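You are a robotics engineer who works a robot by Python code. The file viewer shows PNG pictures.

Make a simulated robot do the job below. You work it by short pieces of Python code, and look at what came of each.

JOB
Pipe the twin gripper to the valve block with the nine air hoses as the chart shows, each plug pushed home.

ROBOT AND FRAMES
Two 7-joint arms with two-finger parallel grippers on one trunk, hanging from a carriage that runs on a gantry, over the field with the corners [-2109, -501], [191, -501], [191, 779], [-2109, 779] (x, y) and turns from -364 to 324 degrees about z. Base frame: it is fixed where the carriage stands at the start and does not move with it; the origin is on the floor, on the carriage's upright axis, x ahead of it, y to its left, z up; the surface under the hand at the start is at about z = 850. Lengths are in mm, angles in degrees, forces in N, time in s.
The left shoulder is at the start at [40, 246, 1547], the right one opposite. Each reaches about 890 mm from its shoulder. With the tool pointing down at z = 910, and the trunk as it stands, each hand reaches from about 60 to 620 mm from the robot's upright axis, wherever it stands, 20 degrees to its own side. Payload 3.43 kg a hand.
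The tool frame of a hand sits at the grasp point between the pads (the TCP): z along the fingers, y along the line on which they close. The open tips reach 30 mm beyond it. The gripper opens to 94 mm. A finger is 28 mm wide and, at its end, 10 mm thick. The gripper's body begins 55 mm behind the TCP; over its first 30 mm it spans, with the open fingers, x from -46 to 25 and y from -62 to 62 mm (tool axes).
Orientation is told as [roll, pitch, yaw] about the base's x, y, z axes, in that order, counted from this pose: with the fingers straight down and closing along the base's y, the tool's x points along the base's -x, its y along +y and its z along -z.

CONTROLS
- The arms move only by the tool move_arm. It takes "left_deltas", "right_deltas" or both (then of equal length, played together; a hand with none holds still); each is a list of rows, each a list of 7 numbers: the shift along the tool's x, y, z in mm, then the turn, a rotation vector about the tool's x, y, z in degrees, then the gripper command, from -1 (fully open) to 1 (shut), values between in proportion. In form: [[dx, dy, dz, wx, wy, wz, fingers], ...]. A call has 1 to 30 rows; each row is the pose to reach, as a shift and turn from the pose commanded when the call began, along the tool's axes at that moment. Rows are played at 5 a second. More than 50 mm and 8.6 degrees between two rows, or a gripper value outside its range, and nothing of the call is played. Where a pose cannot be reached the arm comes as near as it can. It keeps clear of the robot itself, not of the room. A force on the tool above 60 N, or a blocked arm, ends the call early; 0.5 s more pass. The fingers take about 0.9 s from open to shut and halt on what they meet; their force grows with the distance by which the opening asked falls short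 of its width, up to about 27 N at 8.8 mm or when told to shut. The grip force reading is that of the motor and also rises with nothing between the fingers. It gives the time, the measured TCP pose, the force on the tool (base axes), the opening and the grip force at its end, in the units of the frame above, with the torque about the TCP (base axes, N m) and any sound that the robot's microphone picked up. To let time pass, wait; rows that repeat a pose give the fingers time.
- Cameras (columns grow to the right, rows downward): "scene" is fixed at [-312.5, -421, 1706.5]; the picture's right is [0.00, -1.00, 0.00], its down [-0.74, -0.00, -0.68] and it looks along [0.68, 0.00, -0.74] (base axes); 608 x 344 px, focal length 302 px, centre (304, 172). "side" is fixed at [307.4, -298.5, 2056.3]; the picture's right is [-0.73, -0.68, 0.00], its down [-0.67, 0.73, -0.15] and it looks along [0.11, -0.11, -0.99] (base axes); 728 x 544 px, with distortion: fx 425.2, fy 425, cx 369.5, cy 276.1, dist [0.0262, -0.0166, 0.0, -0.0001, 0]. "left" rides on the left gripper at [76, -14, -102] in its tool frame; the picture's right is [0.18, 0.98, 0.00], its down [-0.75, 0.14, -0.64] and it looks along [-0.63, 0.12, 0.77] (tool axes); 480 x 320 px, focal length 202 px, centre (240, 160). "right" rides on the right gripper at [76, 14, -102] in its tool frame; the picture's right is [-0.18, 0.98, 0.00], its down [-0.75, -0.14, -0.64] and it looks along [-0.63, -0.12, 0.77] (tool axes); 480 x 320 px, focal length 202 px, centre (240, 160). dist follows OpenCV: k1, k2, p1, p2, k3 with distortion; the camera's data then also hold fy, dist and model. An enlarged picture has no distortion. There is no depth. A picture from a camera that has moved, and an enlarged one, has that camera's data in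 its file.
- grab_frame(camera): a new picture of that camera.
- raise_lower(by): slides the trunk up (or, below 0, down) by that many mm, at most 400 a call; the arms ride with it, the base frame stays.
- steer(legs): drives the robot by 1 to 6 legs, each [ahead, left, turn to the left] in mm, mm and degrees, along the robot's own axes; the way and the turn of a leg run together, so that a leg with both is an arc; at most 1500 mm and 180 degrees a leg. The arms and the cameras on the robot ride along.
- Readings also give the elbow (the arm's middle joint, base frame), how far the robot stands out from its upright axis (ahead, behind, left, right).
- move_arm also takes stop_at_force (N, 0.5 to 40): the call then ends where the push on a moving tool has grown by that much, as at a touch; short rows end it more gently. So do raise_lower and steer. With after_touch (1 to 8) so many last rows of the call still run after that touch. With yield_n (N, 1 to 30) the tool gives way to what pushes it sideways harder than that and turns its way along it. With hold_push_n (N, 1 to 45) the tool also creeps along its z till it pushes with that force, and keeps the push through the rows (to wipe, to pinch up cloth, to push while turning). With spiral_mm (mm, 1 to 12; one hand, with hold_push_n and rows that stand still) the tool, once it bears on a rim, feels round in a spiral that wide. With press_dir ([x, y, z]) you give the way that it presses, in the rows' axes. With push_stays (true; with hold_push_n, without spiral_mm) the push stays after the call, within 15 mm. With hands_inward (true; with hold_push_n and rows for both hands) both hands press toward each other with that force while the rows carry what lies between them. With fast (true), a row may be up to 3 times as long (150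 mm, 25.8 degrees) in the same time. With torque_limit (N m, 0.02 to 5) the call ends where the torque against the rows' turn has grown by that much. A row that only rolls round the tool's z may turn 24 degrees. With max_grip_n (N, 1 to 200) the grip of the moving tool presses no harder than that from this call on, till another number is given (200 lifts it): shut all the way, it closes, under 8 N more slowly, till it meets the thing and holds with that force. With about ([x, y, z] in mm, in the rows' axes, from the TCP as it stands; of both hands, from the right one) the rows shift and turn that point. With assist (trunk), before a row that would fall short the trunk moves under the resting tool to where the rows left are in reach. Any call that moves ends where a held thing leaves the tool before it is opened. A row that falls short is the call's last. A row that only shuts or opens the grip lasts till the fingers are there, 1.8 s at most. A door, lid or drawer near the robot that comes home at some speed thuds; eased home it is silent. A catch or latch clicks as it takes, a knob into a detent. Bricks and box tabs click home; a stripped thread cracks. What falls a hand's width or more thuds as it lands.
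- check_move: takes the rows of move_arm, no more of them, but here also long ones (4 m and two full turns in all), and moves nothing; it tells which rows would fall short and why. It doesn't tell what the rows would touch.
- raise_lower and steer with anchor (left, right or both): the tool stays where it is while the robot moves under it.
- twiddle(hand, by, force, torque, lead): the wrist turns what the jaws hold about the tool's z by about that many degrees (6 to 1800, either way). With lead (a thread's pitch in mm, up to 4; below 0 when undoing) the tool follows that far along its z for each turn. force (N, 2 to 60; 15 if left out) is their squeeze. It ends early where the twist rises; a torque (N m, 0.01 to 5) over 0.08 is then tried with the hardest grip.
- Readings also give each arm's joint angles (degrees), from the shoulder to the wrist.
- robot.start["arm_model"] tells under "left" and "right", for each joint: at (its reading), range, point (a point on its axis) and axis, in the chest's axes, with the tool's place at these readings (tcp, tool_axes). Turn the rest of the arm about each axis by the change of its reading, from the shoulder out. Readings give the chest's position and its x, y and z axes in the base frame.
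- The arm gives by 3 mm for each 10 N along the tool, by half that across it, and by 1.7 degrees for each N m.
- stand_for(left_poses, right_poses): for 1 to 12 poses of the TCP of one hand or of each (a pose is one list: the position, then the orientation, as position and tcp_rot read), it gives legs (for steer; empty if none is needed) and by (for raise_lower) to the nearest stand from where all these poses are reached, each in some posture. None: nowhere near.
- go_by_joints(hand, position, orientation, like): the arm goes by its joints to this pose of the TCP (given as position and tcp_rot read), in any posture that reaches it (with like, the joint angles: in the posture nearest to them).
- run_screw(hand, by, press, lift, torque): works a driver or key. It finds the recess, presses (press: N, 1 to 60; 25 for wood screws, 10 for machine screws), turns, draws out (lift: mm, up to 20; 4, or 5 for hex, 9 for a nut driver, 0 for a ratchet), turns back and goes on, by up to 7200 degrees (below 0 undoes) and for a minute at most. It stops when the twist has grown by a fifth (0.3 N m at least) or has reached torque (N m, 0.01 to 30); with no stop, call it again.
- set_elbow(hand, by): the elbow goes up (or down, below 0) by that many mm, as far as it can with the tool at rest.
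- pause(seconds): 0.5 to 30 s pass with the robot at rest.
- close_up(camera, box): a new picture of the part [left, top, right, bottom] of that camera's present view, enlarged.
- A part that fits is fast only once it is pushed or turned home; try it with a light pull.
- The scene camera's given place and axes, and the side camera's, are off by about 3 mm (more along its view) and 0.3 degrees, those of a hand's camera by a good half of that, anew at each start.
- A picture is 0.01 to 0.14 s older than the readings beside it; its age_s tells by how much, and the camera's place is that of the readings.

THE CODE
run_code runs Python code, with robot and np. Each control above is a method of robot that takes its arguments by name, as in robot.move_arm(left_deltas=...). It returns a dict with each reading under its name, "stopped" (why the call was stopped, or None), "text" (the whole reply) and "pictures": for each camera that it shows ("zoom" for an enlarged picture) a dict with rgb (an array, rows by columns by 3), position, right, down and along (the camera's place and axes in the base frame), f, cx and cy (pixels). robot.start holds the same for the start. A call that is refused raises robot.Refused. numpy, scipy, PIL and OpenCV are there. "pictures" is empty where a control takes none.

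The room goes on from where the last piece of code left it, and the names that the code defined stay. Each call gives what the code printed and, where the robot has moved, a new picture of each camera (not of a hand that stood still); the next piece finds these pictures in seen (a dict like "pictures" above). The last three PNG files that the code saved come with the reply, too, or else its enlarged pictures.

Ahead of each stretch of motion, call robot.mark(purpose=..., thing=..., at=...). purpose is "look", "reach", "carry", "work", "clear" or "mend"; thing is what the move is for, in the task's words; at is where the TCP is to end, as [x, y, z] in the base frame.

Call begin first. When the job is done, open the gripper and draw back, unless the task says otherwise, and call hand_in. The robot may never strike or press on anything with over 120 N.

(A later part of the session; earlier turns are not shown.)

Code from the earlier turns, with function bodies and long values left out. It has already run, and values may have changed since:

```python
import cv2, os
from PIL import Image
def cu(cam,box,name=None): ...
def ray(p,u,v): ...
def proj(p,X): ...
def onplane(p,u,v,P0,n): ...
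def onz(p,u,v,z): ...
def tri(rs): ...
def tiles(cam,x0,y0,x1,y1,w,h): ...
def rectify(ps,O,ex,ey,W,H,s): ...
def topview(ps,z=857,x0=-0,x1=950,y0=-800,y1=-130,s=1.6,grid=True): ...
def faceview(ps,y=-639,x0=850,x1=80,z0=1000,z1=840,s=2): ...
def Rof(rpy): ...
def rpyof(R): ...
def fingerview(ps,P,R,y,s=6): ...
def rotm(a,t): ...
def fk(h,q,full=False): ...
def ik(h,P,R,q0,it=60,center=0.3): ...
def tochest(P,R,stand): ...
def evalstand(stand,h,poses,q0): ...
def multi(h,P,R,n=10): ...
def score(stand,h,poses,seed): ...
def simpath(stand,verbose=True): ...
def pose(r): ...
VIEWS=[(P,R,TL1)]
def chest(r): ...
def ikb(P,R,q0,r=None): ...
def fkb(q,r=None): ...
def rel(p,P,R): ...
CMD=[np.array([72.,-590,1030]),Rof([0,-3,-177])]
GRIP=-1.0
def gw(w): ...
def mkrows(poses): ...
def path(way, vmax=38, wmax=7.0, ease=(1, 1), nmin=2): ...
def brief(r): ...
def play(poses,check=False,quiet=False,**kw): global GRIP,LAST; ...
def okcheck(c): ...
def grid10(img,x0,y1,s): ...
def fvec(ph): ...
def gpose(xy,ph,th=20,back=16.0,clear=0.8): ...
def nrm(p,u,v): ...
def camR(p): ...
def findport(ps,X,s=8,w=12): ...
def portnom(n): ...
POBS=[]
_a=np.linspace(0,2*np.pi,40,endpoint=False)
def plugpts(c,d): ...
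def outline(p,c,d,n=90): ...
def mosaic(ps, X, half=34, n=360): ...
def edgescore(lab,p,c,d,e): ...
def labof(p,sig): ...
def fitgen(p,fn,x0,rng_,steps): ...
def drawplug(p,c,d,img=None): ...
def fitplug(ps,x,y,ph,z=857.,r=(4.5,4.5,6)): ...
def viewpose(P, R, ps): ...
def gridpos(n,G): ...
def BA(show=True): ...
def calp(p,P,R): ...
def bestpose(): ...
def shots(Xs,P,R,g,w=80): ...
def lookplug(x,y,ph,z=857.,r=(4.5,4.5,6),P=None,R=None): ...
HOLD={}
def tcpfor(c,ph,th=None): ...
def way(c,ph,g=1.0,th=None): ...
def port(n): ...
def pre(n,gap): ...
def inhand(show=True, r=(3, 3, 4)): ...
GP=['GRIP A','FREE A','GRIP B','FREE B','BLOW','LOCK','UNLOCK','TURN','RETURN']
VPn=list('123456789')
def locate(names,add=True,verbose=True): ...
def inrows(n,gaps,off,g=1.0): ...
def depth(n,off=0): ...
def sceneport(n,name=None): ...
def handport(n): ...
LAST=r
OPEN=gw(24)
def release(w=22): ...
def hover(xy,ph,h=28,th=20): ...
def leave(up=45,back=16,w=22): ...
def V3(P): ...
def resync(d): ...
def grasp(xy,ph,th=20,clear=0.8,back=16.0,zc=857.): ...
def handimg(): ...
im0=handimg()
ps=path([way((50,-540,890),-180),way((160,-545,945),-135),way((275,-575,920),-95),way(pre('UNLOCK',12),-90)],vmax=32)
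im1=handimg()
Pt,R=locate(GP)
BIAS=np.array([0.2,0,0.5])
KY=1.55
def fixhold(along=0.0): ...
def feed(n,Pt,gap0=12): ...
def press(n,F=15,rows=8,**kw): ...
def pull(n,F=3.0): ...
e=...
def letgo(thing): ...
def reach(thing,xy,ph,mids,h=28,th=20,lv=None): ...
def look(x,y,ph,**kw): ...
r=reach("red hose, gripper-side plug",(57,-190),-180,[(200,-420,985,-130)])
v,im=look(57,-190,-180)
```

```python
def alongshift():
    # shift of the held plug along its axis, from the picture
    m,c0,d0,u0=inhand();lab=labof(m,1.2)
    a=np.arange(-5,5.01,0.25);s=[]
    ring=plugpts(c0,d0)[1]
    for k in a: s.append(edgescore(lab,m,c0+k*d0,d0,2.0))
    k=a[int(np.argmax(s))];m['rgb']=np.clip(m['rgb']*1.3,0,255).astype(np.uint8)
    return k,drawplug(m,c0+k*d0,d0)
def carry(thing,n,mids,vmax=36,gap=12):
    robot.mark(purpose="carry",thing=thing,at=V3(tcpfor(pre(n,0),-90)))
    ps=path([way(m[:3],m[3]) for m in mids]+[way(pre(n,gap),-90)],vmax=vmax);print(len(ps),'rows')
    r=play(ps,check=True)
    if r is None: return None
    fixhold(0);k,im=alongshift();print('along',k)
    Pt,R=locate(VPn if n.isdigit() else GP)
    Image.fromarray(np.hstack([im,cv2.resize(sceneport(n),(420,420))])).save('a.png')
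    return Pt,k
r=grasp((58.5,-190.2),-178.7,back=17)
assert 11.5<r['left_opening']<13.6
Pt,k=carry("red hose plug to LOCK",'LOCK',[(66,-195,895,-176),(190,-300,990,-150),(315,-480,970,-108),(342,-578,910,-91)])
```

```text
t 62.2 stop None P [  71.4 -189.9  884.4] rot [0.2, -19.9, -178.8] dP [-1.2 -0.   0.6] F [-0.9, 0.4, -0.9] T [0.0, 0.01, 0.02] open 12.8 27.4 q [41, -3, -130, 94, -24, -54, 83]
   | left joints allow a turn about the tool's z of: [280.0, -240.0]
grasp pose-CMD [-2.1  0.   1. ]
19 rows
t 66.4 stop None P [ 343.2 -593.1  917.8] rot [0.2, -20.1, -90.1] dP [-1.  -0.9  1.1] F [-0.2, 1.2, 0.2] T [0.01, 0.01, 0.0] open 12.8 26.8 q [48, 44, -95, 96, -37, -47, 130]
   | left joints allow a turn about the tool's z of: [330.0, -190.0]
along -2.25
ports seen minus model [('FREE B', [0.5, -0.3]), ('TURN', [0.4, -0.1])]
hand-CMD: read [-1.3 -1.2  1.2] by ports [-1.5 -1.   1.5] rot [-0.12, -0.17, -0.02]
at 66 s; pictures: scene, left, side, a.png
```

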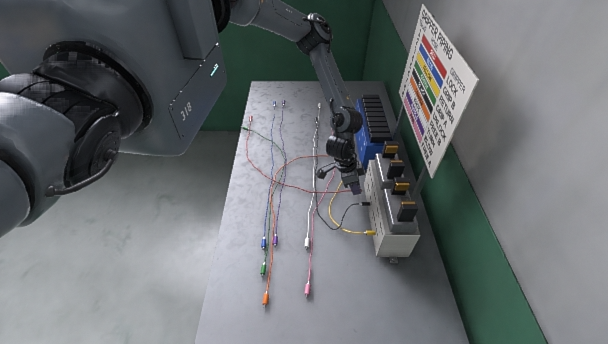

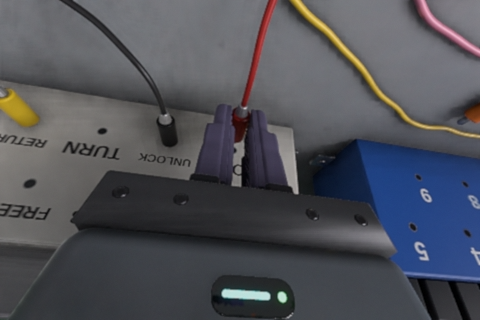

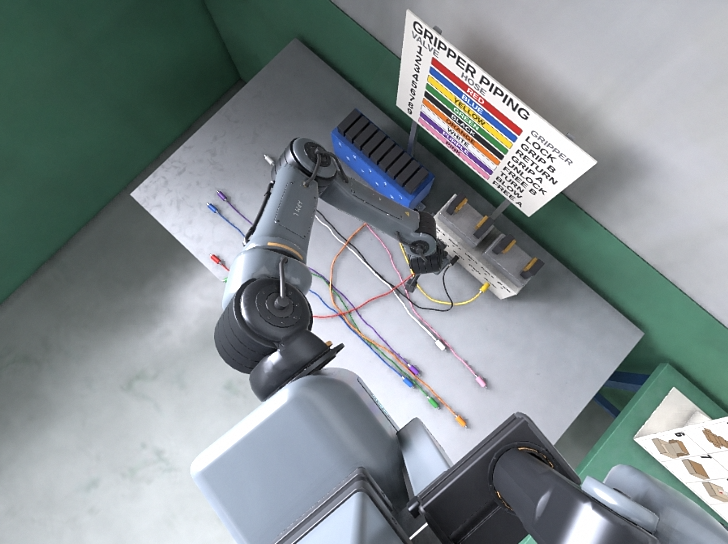

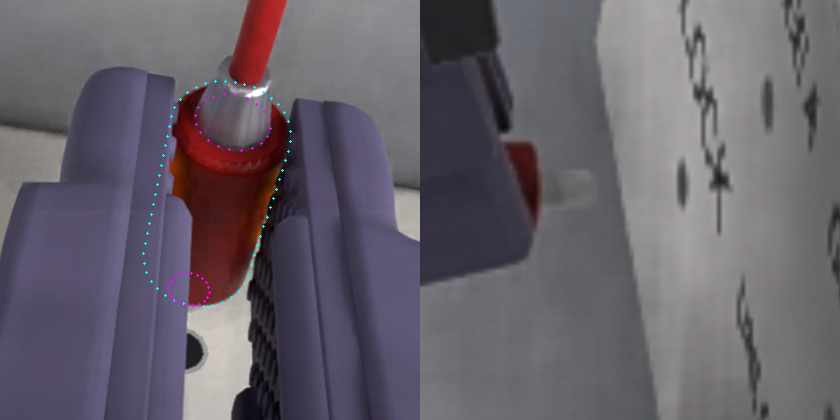

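```python
def along(k): HOLD['c']=HOLD['c']+k*HOLD['d']
def plugin(thing,n,Pt):
    robot.mark(purpose="work",thing=thing,at=V3(tcpfor(pre(n,-8.3),-90)))
    e,r=feed(n,Pt);ok=False
    if e[1]<7.2 and not r['stopped']:
        s,e,r=press(n)
        if s: ok=pull(n)
    print('SEATED' if ok else 'NOT SEATED')
    Image.fromarray(np.hstack([sceneport(n),handport(n)])).save('a.png')
    return ok
along(k)
VIEWS.pop();POBS[:]=[o for o in POBS if o[0]<len(VIEWS)]
Pt,R=locate(GP+VPn);CP,CR,G=BA(False);print(G,CP)
Pt,R=locate(GP+VPn,add=False)
ok=plugin("red hose plug into LOCK",'LOCK',Pt)
```

```text
ports seen minus model [('FREE B', [0.5, -0.3]), ('TURN', [0.4, -0.1]), ('4', [-0.4, -0.3]), ('5', [-0.4, -0.3]), ('8', [-0.3, -0.2]), ('9', [-0.4, -0.2])]
hand-CMD: read [-1.3 -1.2  1.2] by ports [-1.4 -0.8  1.6] rot [-0.12, -0.17, -0.02]
[[ 620.3 -640.8  889.8]
 [ 260.3 -640.8  889.8]] [  75.8  -12.7 -103.7]
ports seen minus model [('FREE B', [0.0, -0.2]), ('TURN', [0.0, -0.1]), ('4', [0.0, -0.1]), ('5', [-0.1, -0.2]), ('8', [0.1, -0.2]), ('9', [-0.0, -0.2])]
hand-CMD: read [-1.3 -1.2  1.2] by ports [-1.3 -1.2  1.3] rot [-0.12, -0.17, -0.02]
feed: stop None left to go [0.7 7.3 0.3] F [-0.6, 5.3, 1.7] []
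NOT SEATED
at 69 s; pictures: scene, left, side, a.png
```

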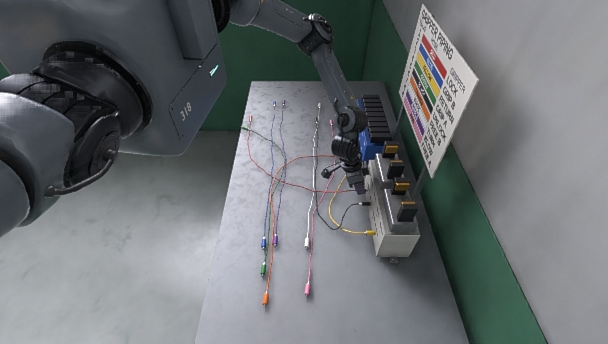

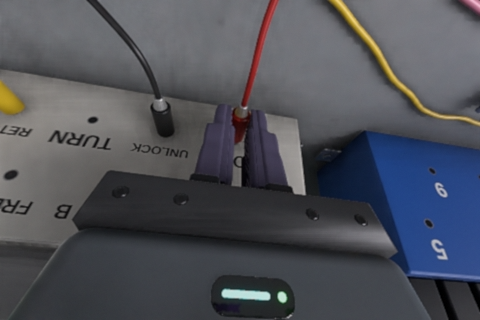

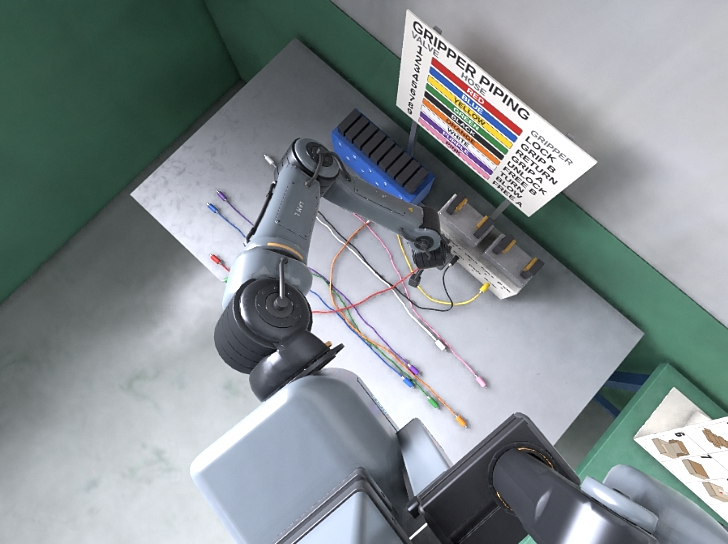

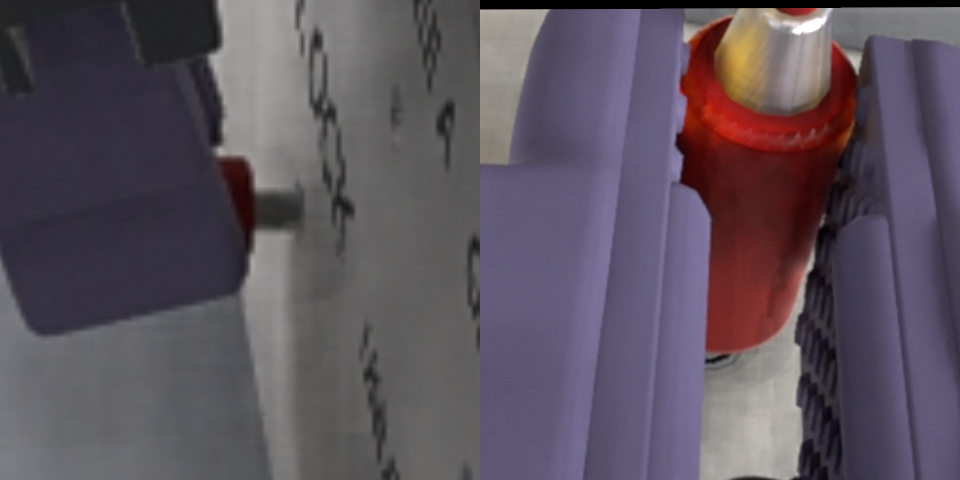

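```python
s,e,r=press('LOCK')
if s: print(pull('LOCK'))
Image.fromarray(np.hstack([sceneport('LOCK'),handport('LOCK')])).save('a.png')
```

```text
press: left to go [ 0.3 -0.3  0.4] F [0.5, 14.5, 6.1] open 12.8 ['heard: snap']
pull: F [-0.8 -4.7 -2.7] moved [-0.1  0.5 -0.4]
True
at 72 s; pictures: scene, left, side, a.png
```

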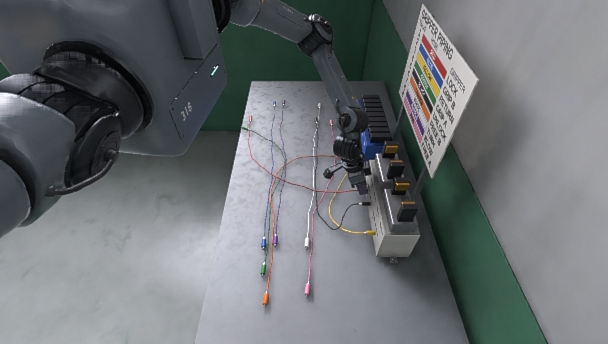

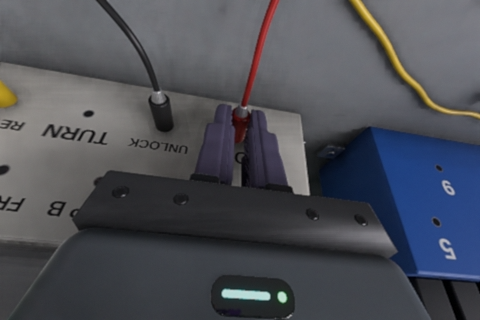

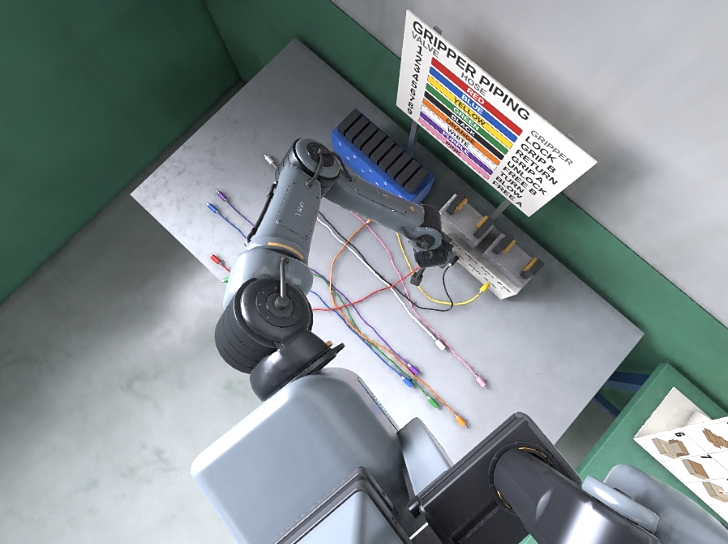

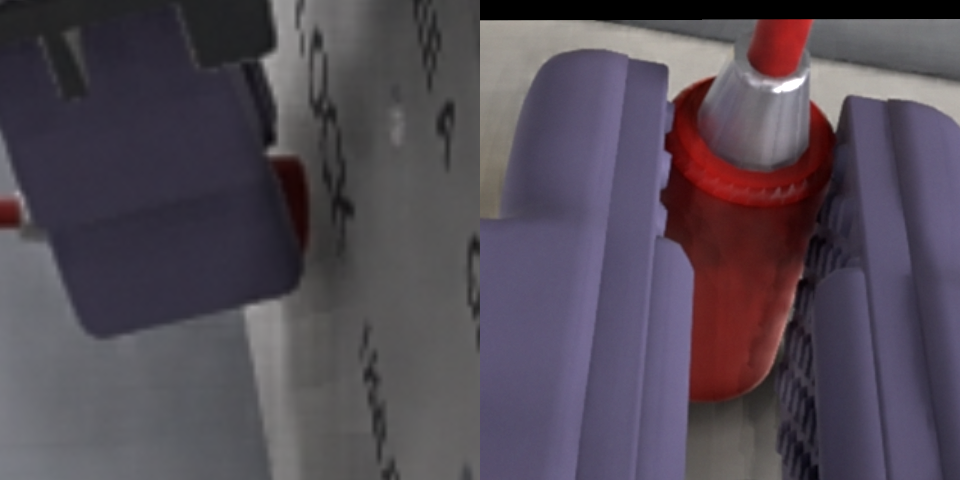

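```python
KY=1.68
def feed(n,Pt,gap0=12):
    off=Pt-CMD[0]-BIAS
    gaps=[g for g in (gap0-1.5,gap0-4,5,3,1.5) if g<gap0]+list(np.arange(0.4,-6.1,-1.05))
    ps=inrows(n,gaps,off)
    ps=[(P+[0,0,0.3+0.1*max(0,-g-1)],R,gr) for (P,R,gr),g in zip(ps,gaps)]
    r=play(ps,stop_at_force=9,quiet=True)
    P,R,g=bestpose();e=P+R@HOLD['c']-pre(n,-8.3)
    print('feed: stop',r['stopped'] and r['stopped'][:20],'left to go',e,'F',r['left_contact_force'],[l for l in r['text'].split('\n') if 'heard' in l])
    if r['stopped']:
        CMD[1]=ps[-1][1].copy();CMD[0]=np.array([ps[-1][0][0],P[1]-r['left_contact_force'][1]/KY-off[1],ps[-1][0][2]-0.4])
    return e,r
def plugin(thing,n,Pt):
    robot.mark(purpose="work",thing=thing,at=V3(tcpfor(pre(n,-8.3),-90)))
    e,r=feed(n,Pt);ok=False
    if e[1]<7.9 and not r['stopped']:
        s,e,r=press(n)
        if s: ok=pull(n)
    print('SEATED' if ok else 'NOT SEATED')
    Image.fromarray(np.hstack([sceneport(n),handport(n)])).save('a.png')
    return ok
def overview(name='b.png',x0=-50,x1=950):
    T=tiles('side',190,90,540,450,160,120)
    Image.fromarray(topview(T,x0=x0,x1=x1,y0=-680,y1=-130,s=1.5)).save(name);return T
letgo("red hose plug in LOCK")
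r=reach("pink hose, gripper-side plug",(13.8,-430.2),172-360,[(190,-510,985,-135)])
v,im=look(13.8,-430.2,172-360)
Image.fromarray(im).save('a.png');T=overview()
```

```text
18 rows
t 77.6 stop None P [  26.3 -432.1  910.8] rot [0.0, -20.0, 171.9] dP [-0.5 -0.1 -1. ] F [0.5, -0.4, -0.3] T [0.03, -0.02, 0.0] open 23.8 0.0 q [55, 3, -110, 79, -40, -24, 65]
   | left joints allow a turn about the tool's z of: [270.0, -210.0]
plug [  14.9 -429.7 -187.9] 6.7 pose-CMD [-0.8 -0.1  0.1]
at 78 s; pictures: scene, left, side, a.png, b.png
```

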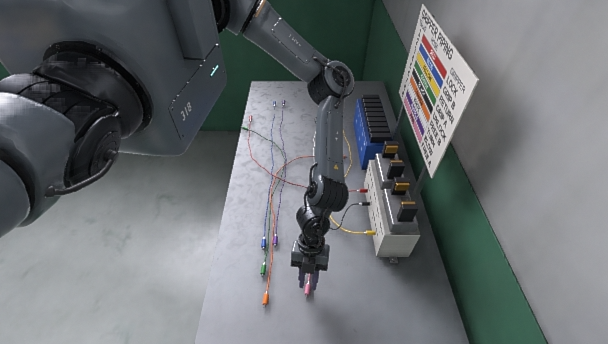

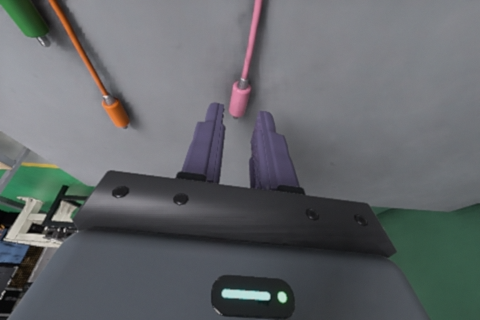

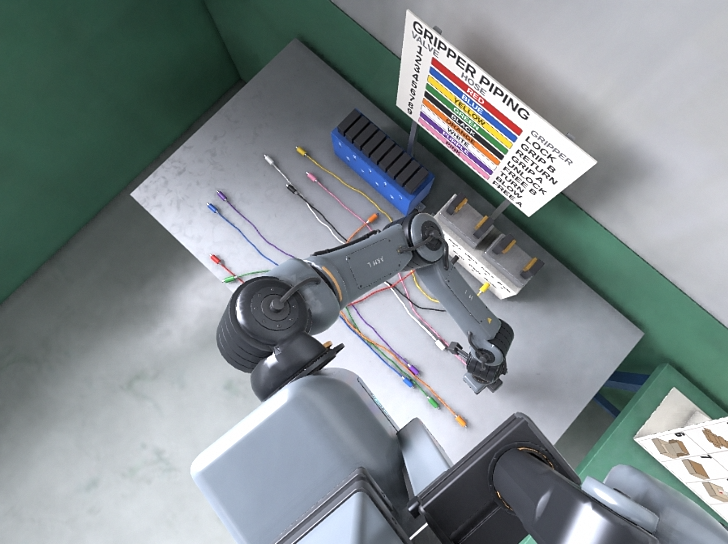

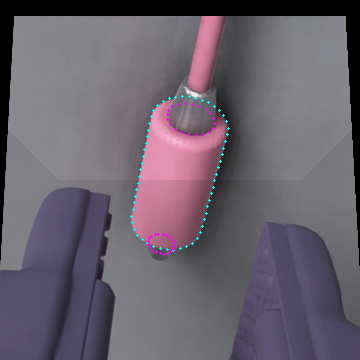

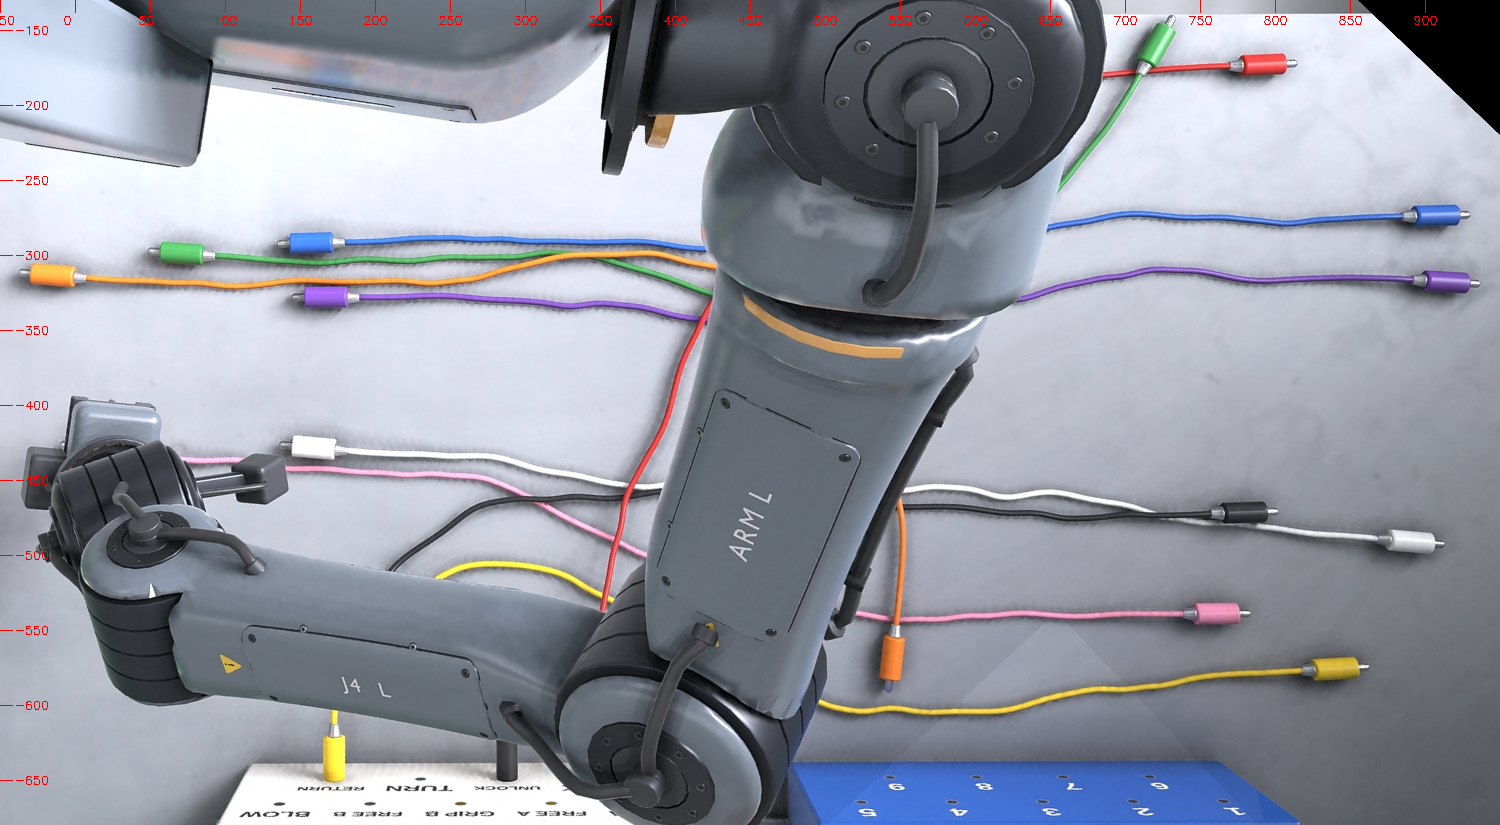

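```python
def grasp(xy,ph,th=20,clear=0.8,back=16.5,zc=857.):
    P,R=gpose(xy,ph,th,back,clear)
    play(path([(P+[0,0,5],(0,-th,ph),GRIP)],vmax=12,ease=(1,1)),quiet=True)
    Pb,Rb,g=bestpose();d=Pb-CMD[0];Pc=P-np.array([d[0],d[1],0.5*d[2]])
    r=play([(Pc+[0,0,2],R,GRIP),(Pc,R,GRIP),(Pc,R,GRIP)]+[(Pc,R,1.0)]*3)
    Pb,Rb,g=bestpose();print('first',d,'grasp pose-aim',Pb-P)
    HOLD.update(c=R.T@(np.array([xy[0],xy[1],zc])-P),d=R.T@fvec(ph),th=th,dP=Pb-P)
    return r
def carry(thing,n,mids,vmax=36,gap=12):
    robot.mark(purpose="carry",thing=thing,at=V3(tcpfor(pre(n,0),-90)))
    ps=path([way(m[:3],m[3]) for m in mids]+[way(pre(n,gap),-90)],vmax=vmax);print(len(ps),'rows')
    r=play(ps,check=True)
    if r is None: return None
    fixhold(0);k,im=alongshift();print('along',k)
    Pt,R=locate(VPn+GP)
    Image.fromarray(np.hstack([im,cv2.resize(sceneport(n),(420,420))])).save('a.png')
    return Pt,k
r=grasp((14.4,-429.8),-187.9)
assert 11.5<r['left_opening']<13.6
Pt,k=carry("pink hose plug to FREE A",'FREE A',[(22,-438,895,-184),(150,-505,975,-145),(295,-565,965,-98)])
```

```text
t 80.5 stop None P [  28.  -431.3  882.6] rot [0.0, -20.0, 172.0] dP [-0.4 -0.  -0.6] F [-0.3, 0.1, -0.1] T [-0.04, -0.01, 0.02] open 12.5 27.3 q [52, 2, -112, 74, -36, -22, 62]
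   | left joints allow a turn about the tool's z of: [260.0, -210.0]
first [-0.6 -0.4  1.1] grasp pose-aim [ 0.3  0.2 -0.2]
17 rows
t 84.3 stop None P [ 315.4 -593.3  969.5] rot [0.3, -20.1, -89.9] dP [-0.9 -0.4  0.9] F [0.2, -0.3, 0.1] T [-0.02, -0.01, -0.01] open 12.5 27.2 q [50, 43, -89, 102, -52, -50, 141]
   | left joints allow a turn about the tool's z of: [340.0, -200.0]
along 1.0
ports seen minus model [('4', [1.0, 0.2]), ('5', [0.8, 0.2]), ('8', [1.2, 0.1]), ('9', [0.9, 0.1]), ('GRIP A', [0.4, 0.2]), ('GRIP B', [0.4, 0.2]), ('FREE B', [0.4, 0.2]), ('BLOW', [0.6, 0.2]), ('TURN', [0.5, 0.3])]
hand-CMD: read [-1.1  0.1  1.1] by ports [-1.6 -0.   0.7] rot [-0.16, -0.21, 0.07]
at 84 s; pictures: scene, left, side, a.png
```

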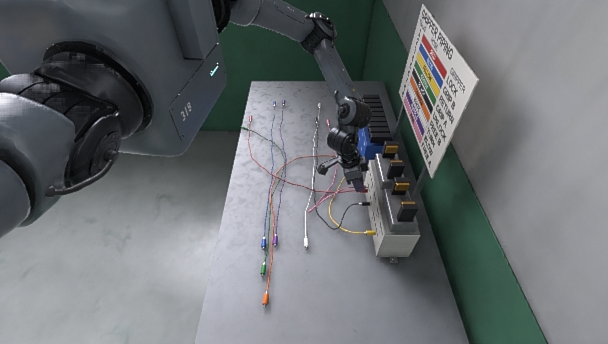

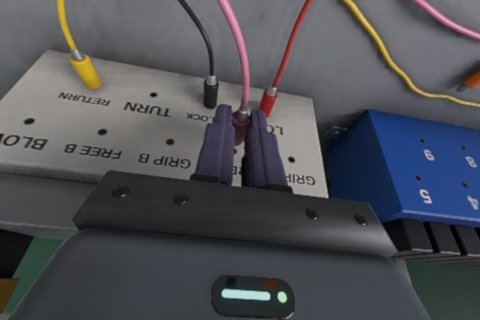

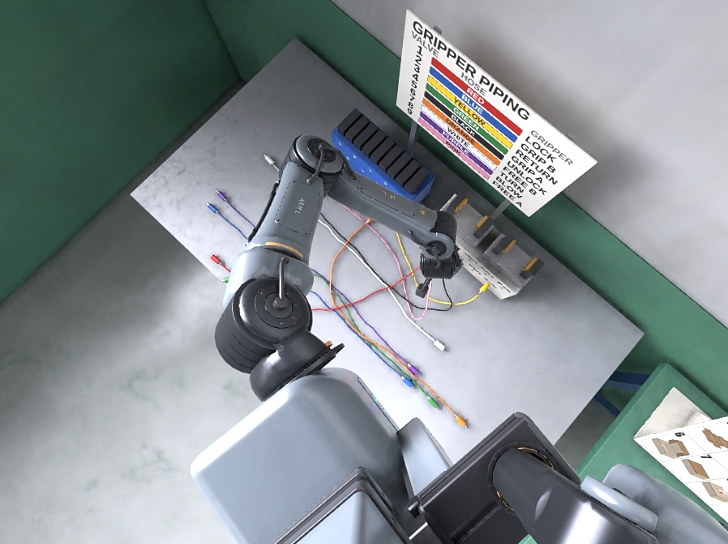

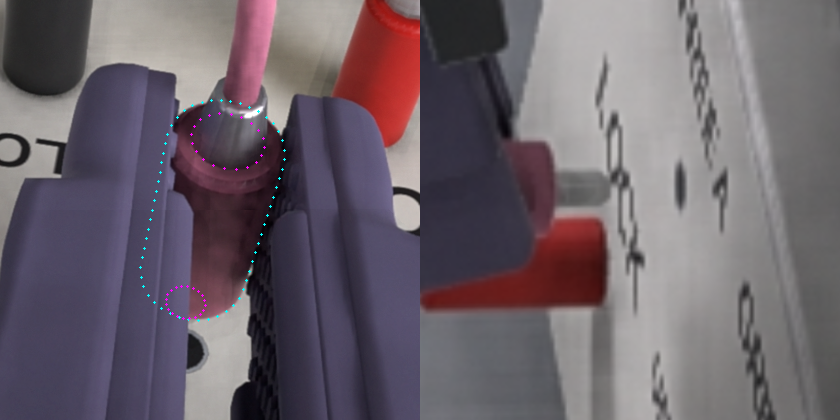

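```python
along(k)
ok=plugin("pink hose plug into FREE A",'FREE A',Pt)
```

```text
feed: stop None left to go [0.5 6.2 0.8] F [-1.2, 4.3, -0.2] []
press: left to go [ 0.2 -2.3 -0. ] F [-1.7, 10.0, 0.2] open 12.4 ['heard: snap']
pull: F [-2.  -3.1 -5.9] moved [-0.1 -0.1  0. ]
SEATED
at 90 s; pictures: scene, left, side, a.png
```

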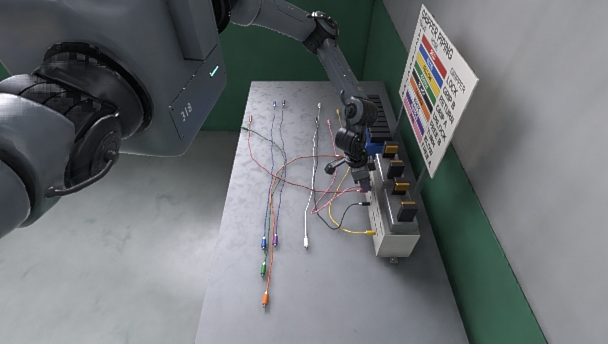

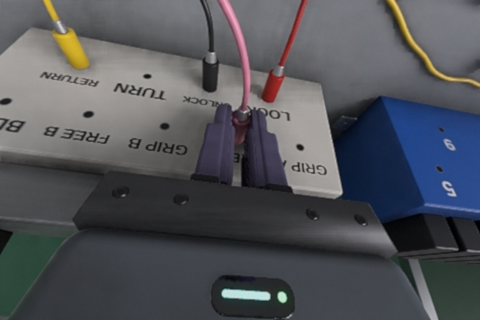

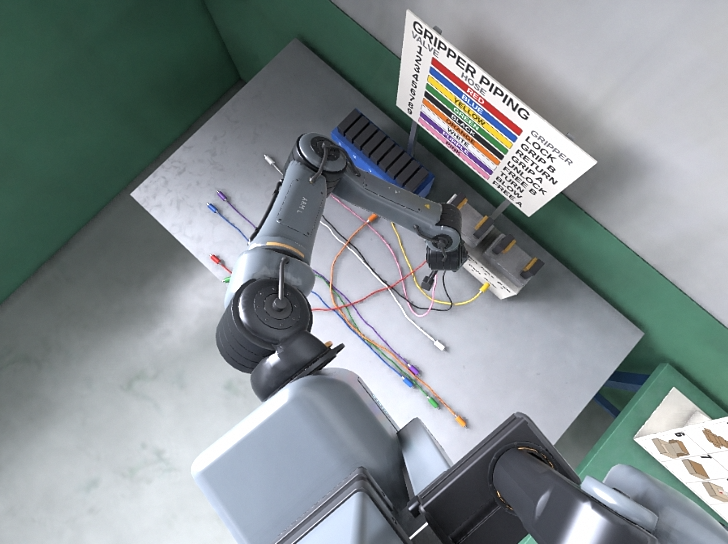

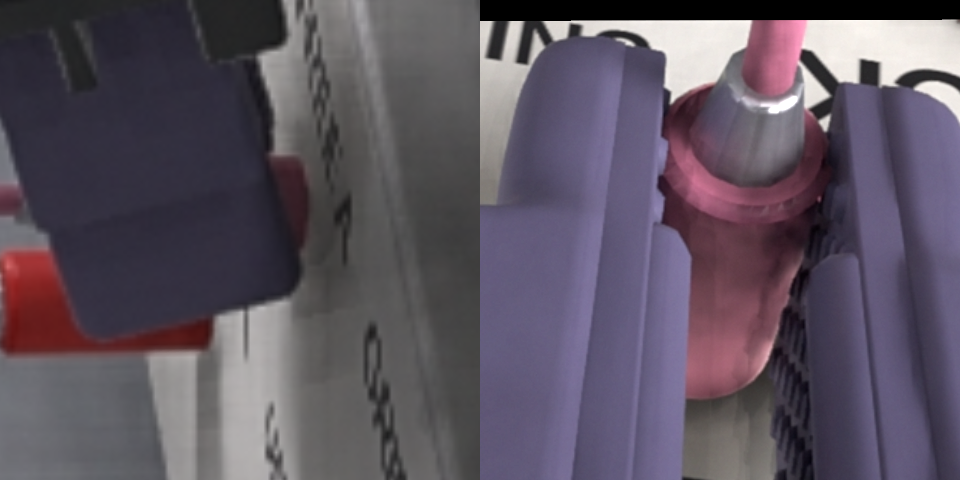

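```python
letgo("pink hose plug in FREE A")
r=reach("white hose, gripper-side plug",(160,-429),176-360,[(230,-500,1000,-135)],lv=leave(up=35,back=13))
v,im=look(160,-429,176-360)
Image.fromarray(np.hstack([im,cv2.resize(sceneport('FREE A'),(360,360))])).save('a.png')
```

```text
17 rows
t 95.4 stop None P [ 172.2 -429.4  914.6] rot [0.0, -20.0, 175.7] dP [-0.9  0.5  2.8] F [0.4, -0.7, -0.5] T [0.0, -0.03, -0.01] open 23.5 0.2 q [53, 28, -111, 100, -33, -30, 58]
   | left joints allow a turn about the tool's z of: [250.0, -220.0]
plug [ 160.7 -426.3 -177.4] 7.65 pose-CMD [-0.8  0.6  1.5]
at 95 s; pictures: scene, left, side, a.png
```

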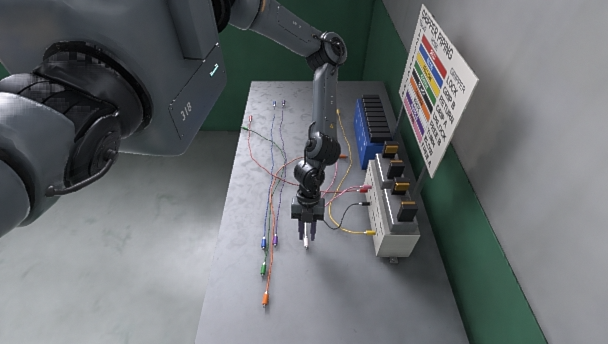

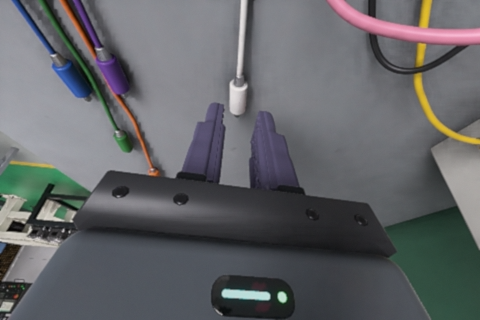

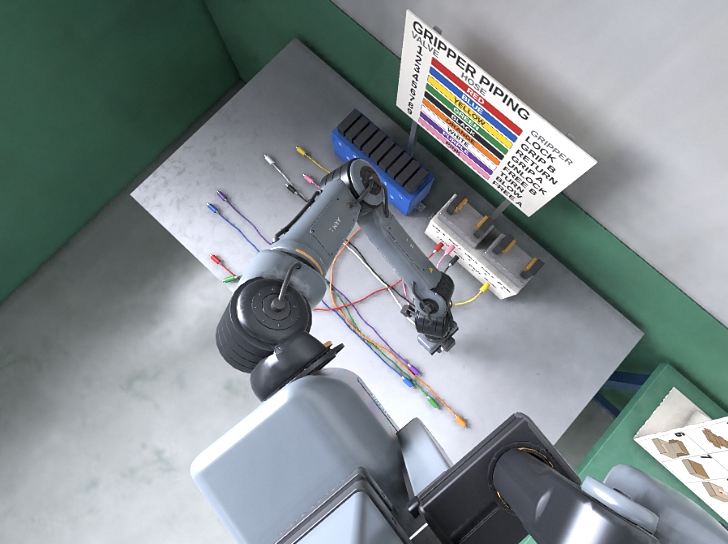

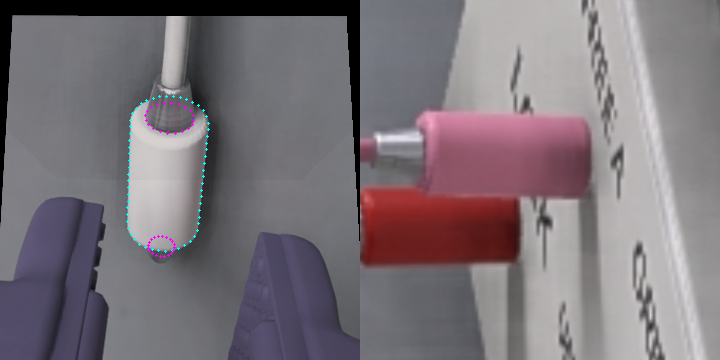

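```python
r=grasp((160.4,-426.3),-177.4)
assert 11.5<r['left_opening']<13.6
Pt,k=carry("white hose plug to TURN",'TURN',[(160,-432,895,-172),(185,-520,945,-125),(228,-585,915,-93)],vmax=32)
```

```text
t 98.5 stop None P [ 171.7 -425.1  884.1] rot [-0.1, -19.8, -177.4] dP [-1.5  0.2  0.2] F [0.4, -0.6, 0.5] T [0.01, -0.04, 0.0] open 12.4 26.9 q [49, 27, -111, 96, -28, -32, 59]
   | left joints allow a turn about the tool's z of: [260.0, -230.0]
first [ 0.8 -0.3 -0.2] grasp pose-aim [-2.6 -0.   1.1]
16 rows
t 102.2 stop None P [ 230.2 -592.4  917.6] rot [0.1, -20.0, -90.1] dP [-2.1  0.5  1. ] F [0.9, -0.5, 0.2] T [-0.02, 0.0, -0.02] open 12.4 27.1 q [42, 28, -84, 87, -47, -55, 132]
   | left joints allow a turn about the tool's z of: [350.0, -180.0]
along -1.25
ports seen minus model [('GRIP A', [-0.1, 0.9])]
hand-CMD: read [-2.4  0.   1.6] by ports [-2.5  0.2  0.8] rot [-0.06, -0.07, -0.07]
at 102 s; pictures: scene, left, side, a.png
```

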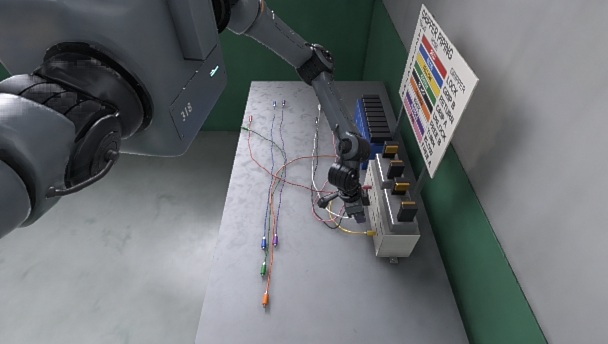

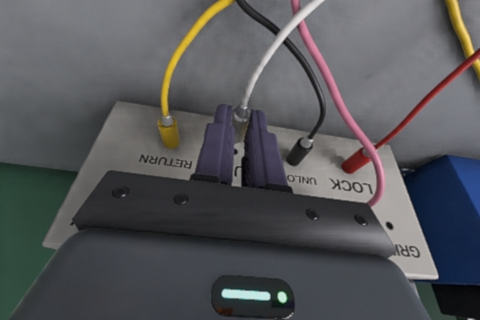

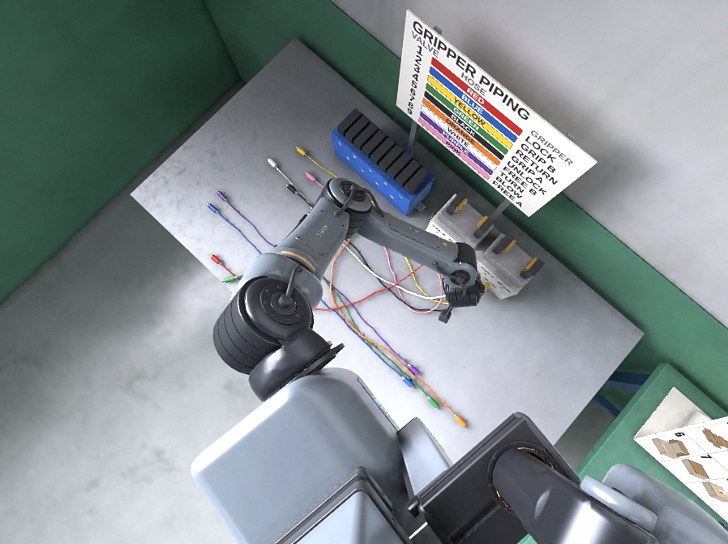

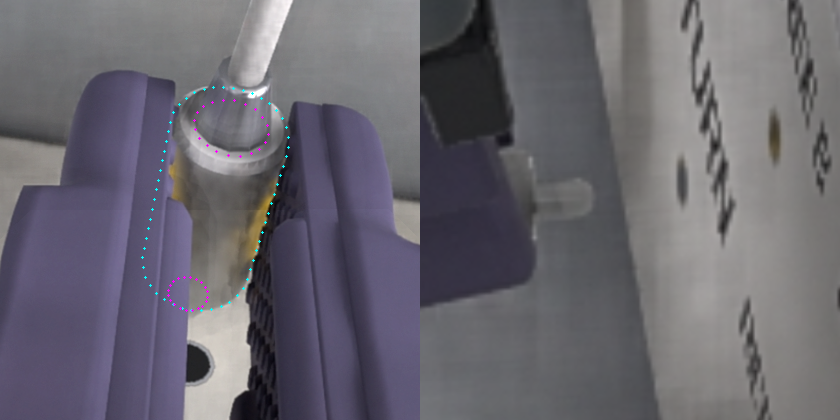

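```python
def portcheck(n,Pt,R):
    g=robot.grab_frame(camera='left')['pictures']['left']
    t=calp(shots([port(n)+[0,3,0]],Pt,R,g)[0],Pt,R)
    m=mosaic([t],port(n),half=9,n=360);im=np.clip(m['rgb']*1.3,0,255).astype(np.uint8)
    for q in proj(m,port(n)+3.15*np.stack([np.cos(_a),0*_a,np.sin(_a)],1))-0.5: cv2.circle(im,tuple(np.round(q).astype(int)),1,(0,255,0),-1)
    return im
Image.fromarray(portcheck('TURN',Pt,bestpose()[1])).save('a.png')
```

```text
at 102 s; pictures: a.png
```

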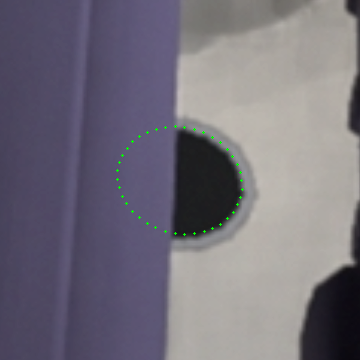

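```python
along(k)
resync([-1.8,0,0.3])
ok=plugin("white hose plug into TURN",'TURN',Pt)
```

```text
feed: stop None left to go [ 0.2  6.2 -0.1] F [-2.4, 4.9, 0.3] []
press: left to go [ 0.7 -1.3 -0.4] F [-2.4, 10.9, 0.0] open 12.3 ['heard: snap']
pull: F [-4.2 -2.6 -4.9] moved [ 0.   0.1 -0.4]
SEATED
at 109 s; pictures: scene, left, side, a.png
```

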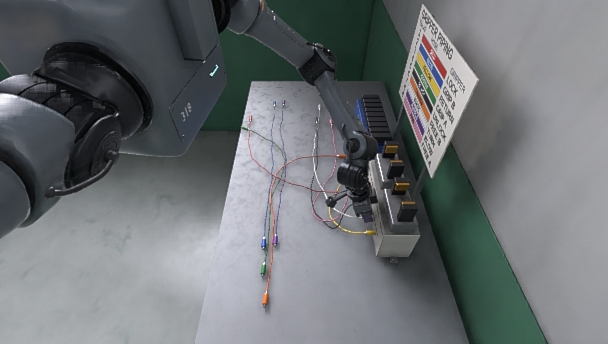

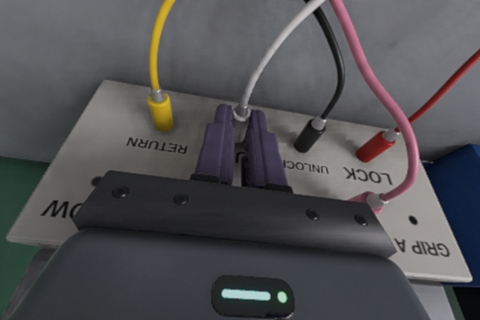

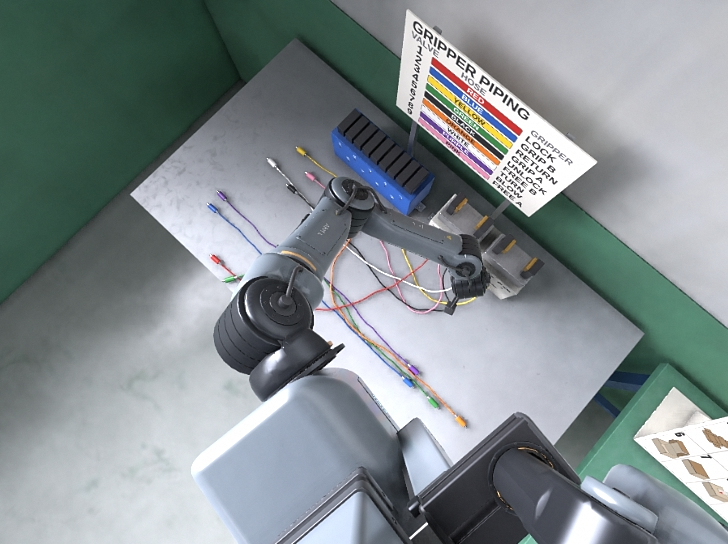

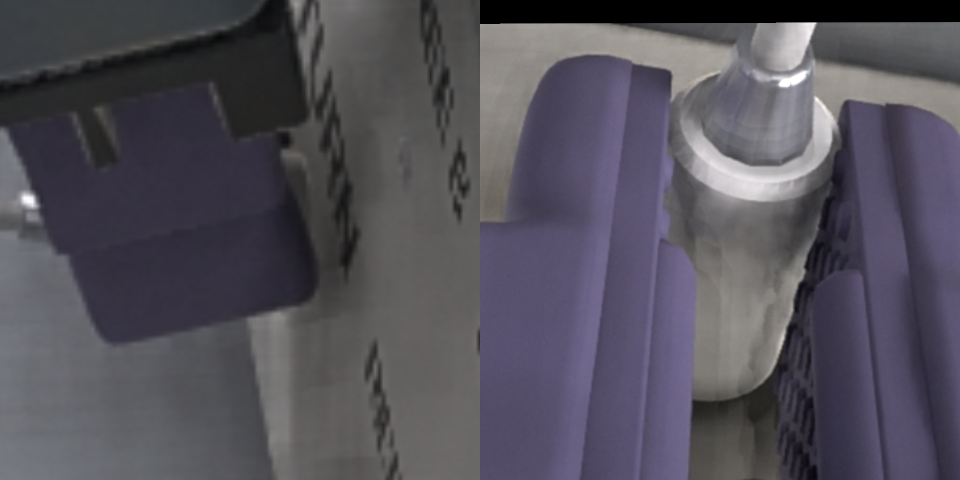

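```python
TU,BU=12,18.0
letgo("white hose plug in TURN")
r=reach("orange hose, gripper-side plug",(-12.3,-314.7),175.1-360,[(130,-480,990,-135)],th=TU,lv=leave(up=55,back=18))
v,im=look(-12.3,-314.7,175.1-360)
Image.fromarray(np.hstack([im,cv2.resize(sceneport('TURN'),(360,360))])).save('a.png')
```

```text
18 rows
t 114.0 stop None P [  -3.9 -317.3  910.5] rot [0.2, -12.0, 175.0] dP [-0.1 -1.9 -0.6] F [-0.5, 0.2, 0.5] T [-0.01, 0.0, 0.0] open 23.4 0.1 q [42, -7, -104, 78, -54, -43, 75]
   | left joints allow a turn about the tool's z of: [280.0, -220.0]
plug [ -14.4 -313.7 -184.6] 7.31 pose-CMD [-0.6 -0.9  0.1]
at 114 s; pictures: scene, left, side, a.png
```

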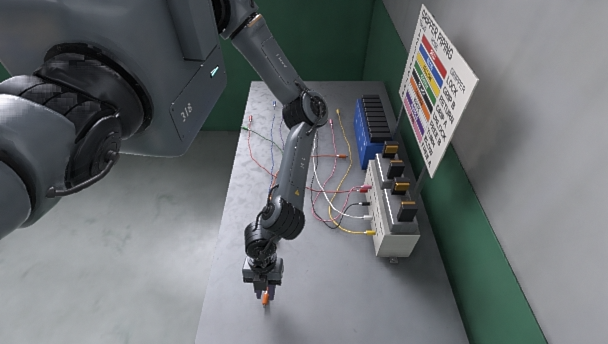

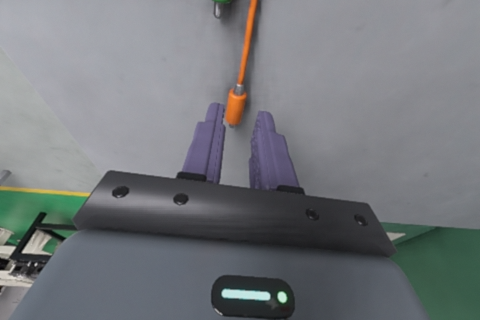

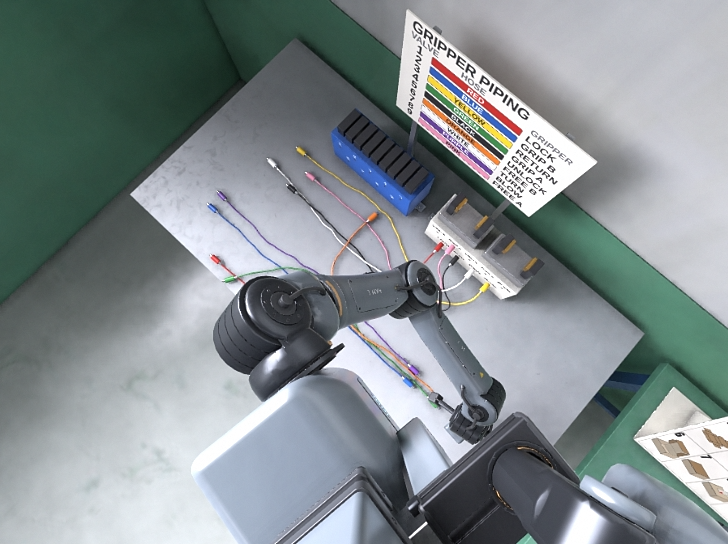

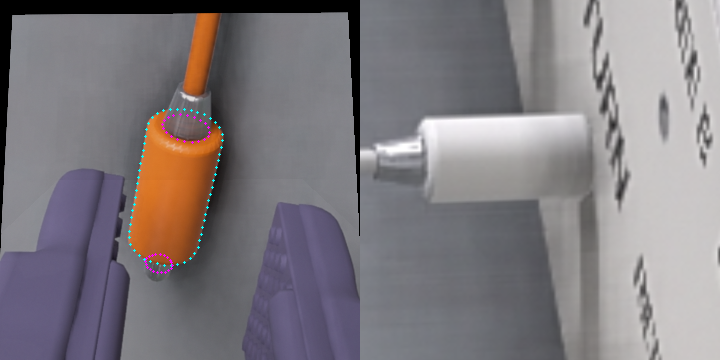

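```python
r=grasp((-14.2,-313.9),-184.7,th=TU,back=BU)
assert 11.5<r['left_opening']<13.6
Pt,k=carry("orange hose plug to FREE B",'FREE B',[(-8,-314,900,-184),(50,-335,1010,-172),(150,-480,1010,-130),(200,-580,962,-95)])
```

```text
t 116.9 stop None P [  -2.4 -315.2  881.9] rot [0.1, -12.0, 175.1] dP [ 0.5  0.4 -1.2] F [0.7, 0.4, 0.5] T [-0.02, -0.01, 0.02] open 12.5 26.6 q [41, -8, -108, 73, -48, -41, 71]
   | left joints allow a turn about the tool's z of: [270.0, -210.0]
first [-0.8  0.8 -0.1] grasp pose-aim [ 1.7 -0.2 -0.2]
19 rows
t 121.1 stop None P [ 206.6 -594.7  968.1] rot [0.1, -12.0, -90.3] dP [2.3 1.2 0.2] F [0.5, 0.0, -0.5] T [-0.02, -0.05, 0.0] open 12.5 27.6 q [61, 22, -98, 87, -64, -37, 158]
   | left joints allow a turn about the tool's z of: [360.0, -200.0]
along 0.5
ports seen minus model [('GRIP A', [0.6, -0.3]), ('GRIP B', [0.2, -0.2]), ('BLOW', [-0.1, -0.2])]
hand-CMD: read [1.8 0.4 0.5] by ports [1.8 0.  0.5] rot [-0.15, -0.08, -0.29]
at 121 s; pictures: scene, left, side, a.png
```

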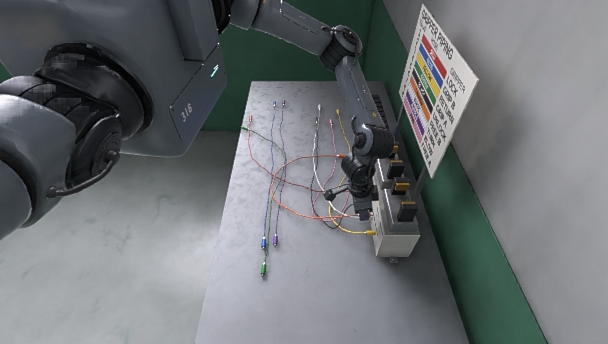

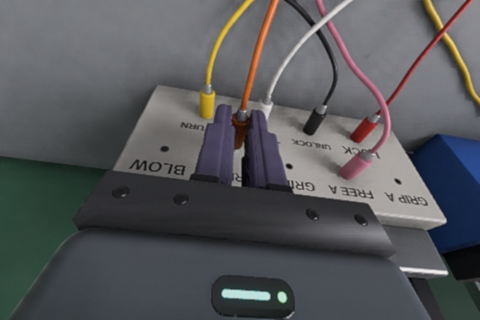

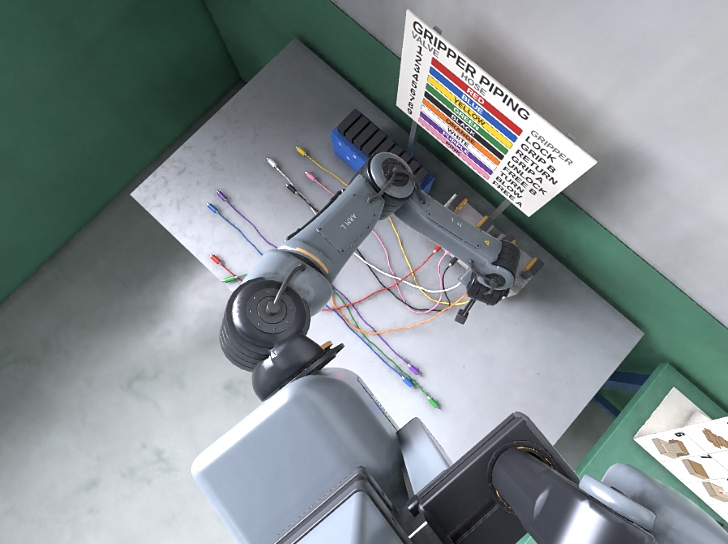

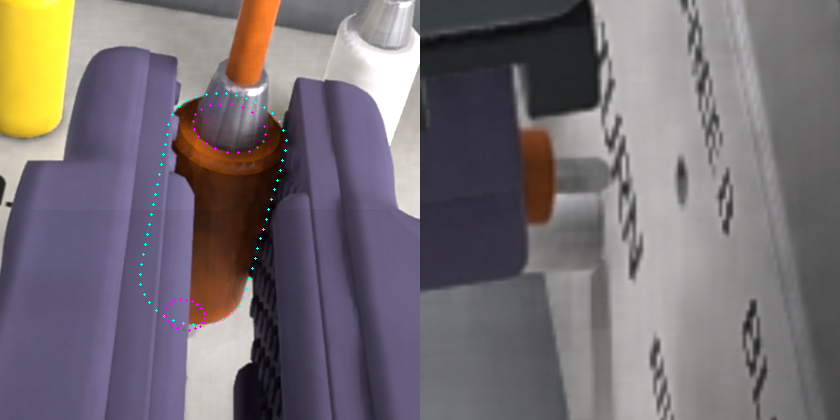

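```python
along(k);resync([1.2,0,0])
ok=plugin("orange hose plug into FREE B",'FREE B',Pt)
```

```text
feed: stop None left to go [ 0.   6.  -0.2] F [2.2, 5.7, 0.1] []
press: left to go [-0.2 -0.  -0. ] F [3.1, 13.2, 3.0] open 12.5 ['heard: snap']
pull: F [ 2.  -2.5 -3.8] moved [ 0.   0.4 -0.4]
SEATED
at 127 s; pictures: scene, left, side, a.png
```

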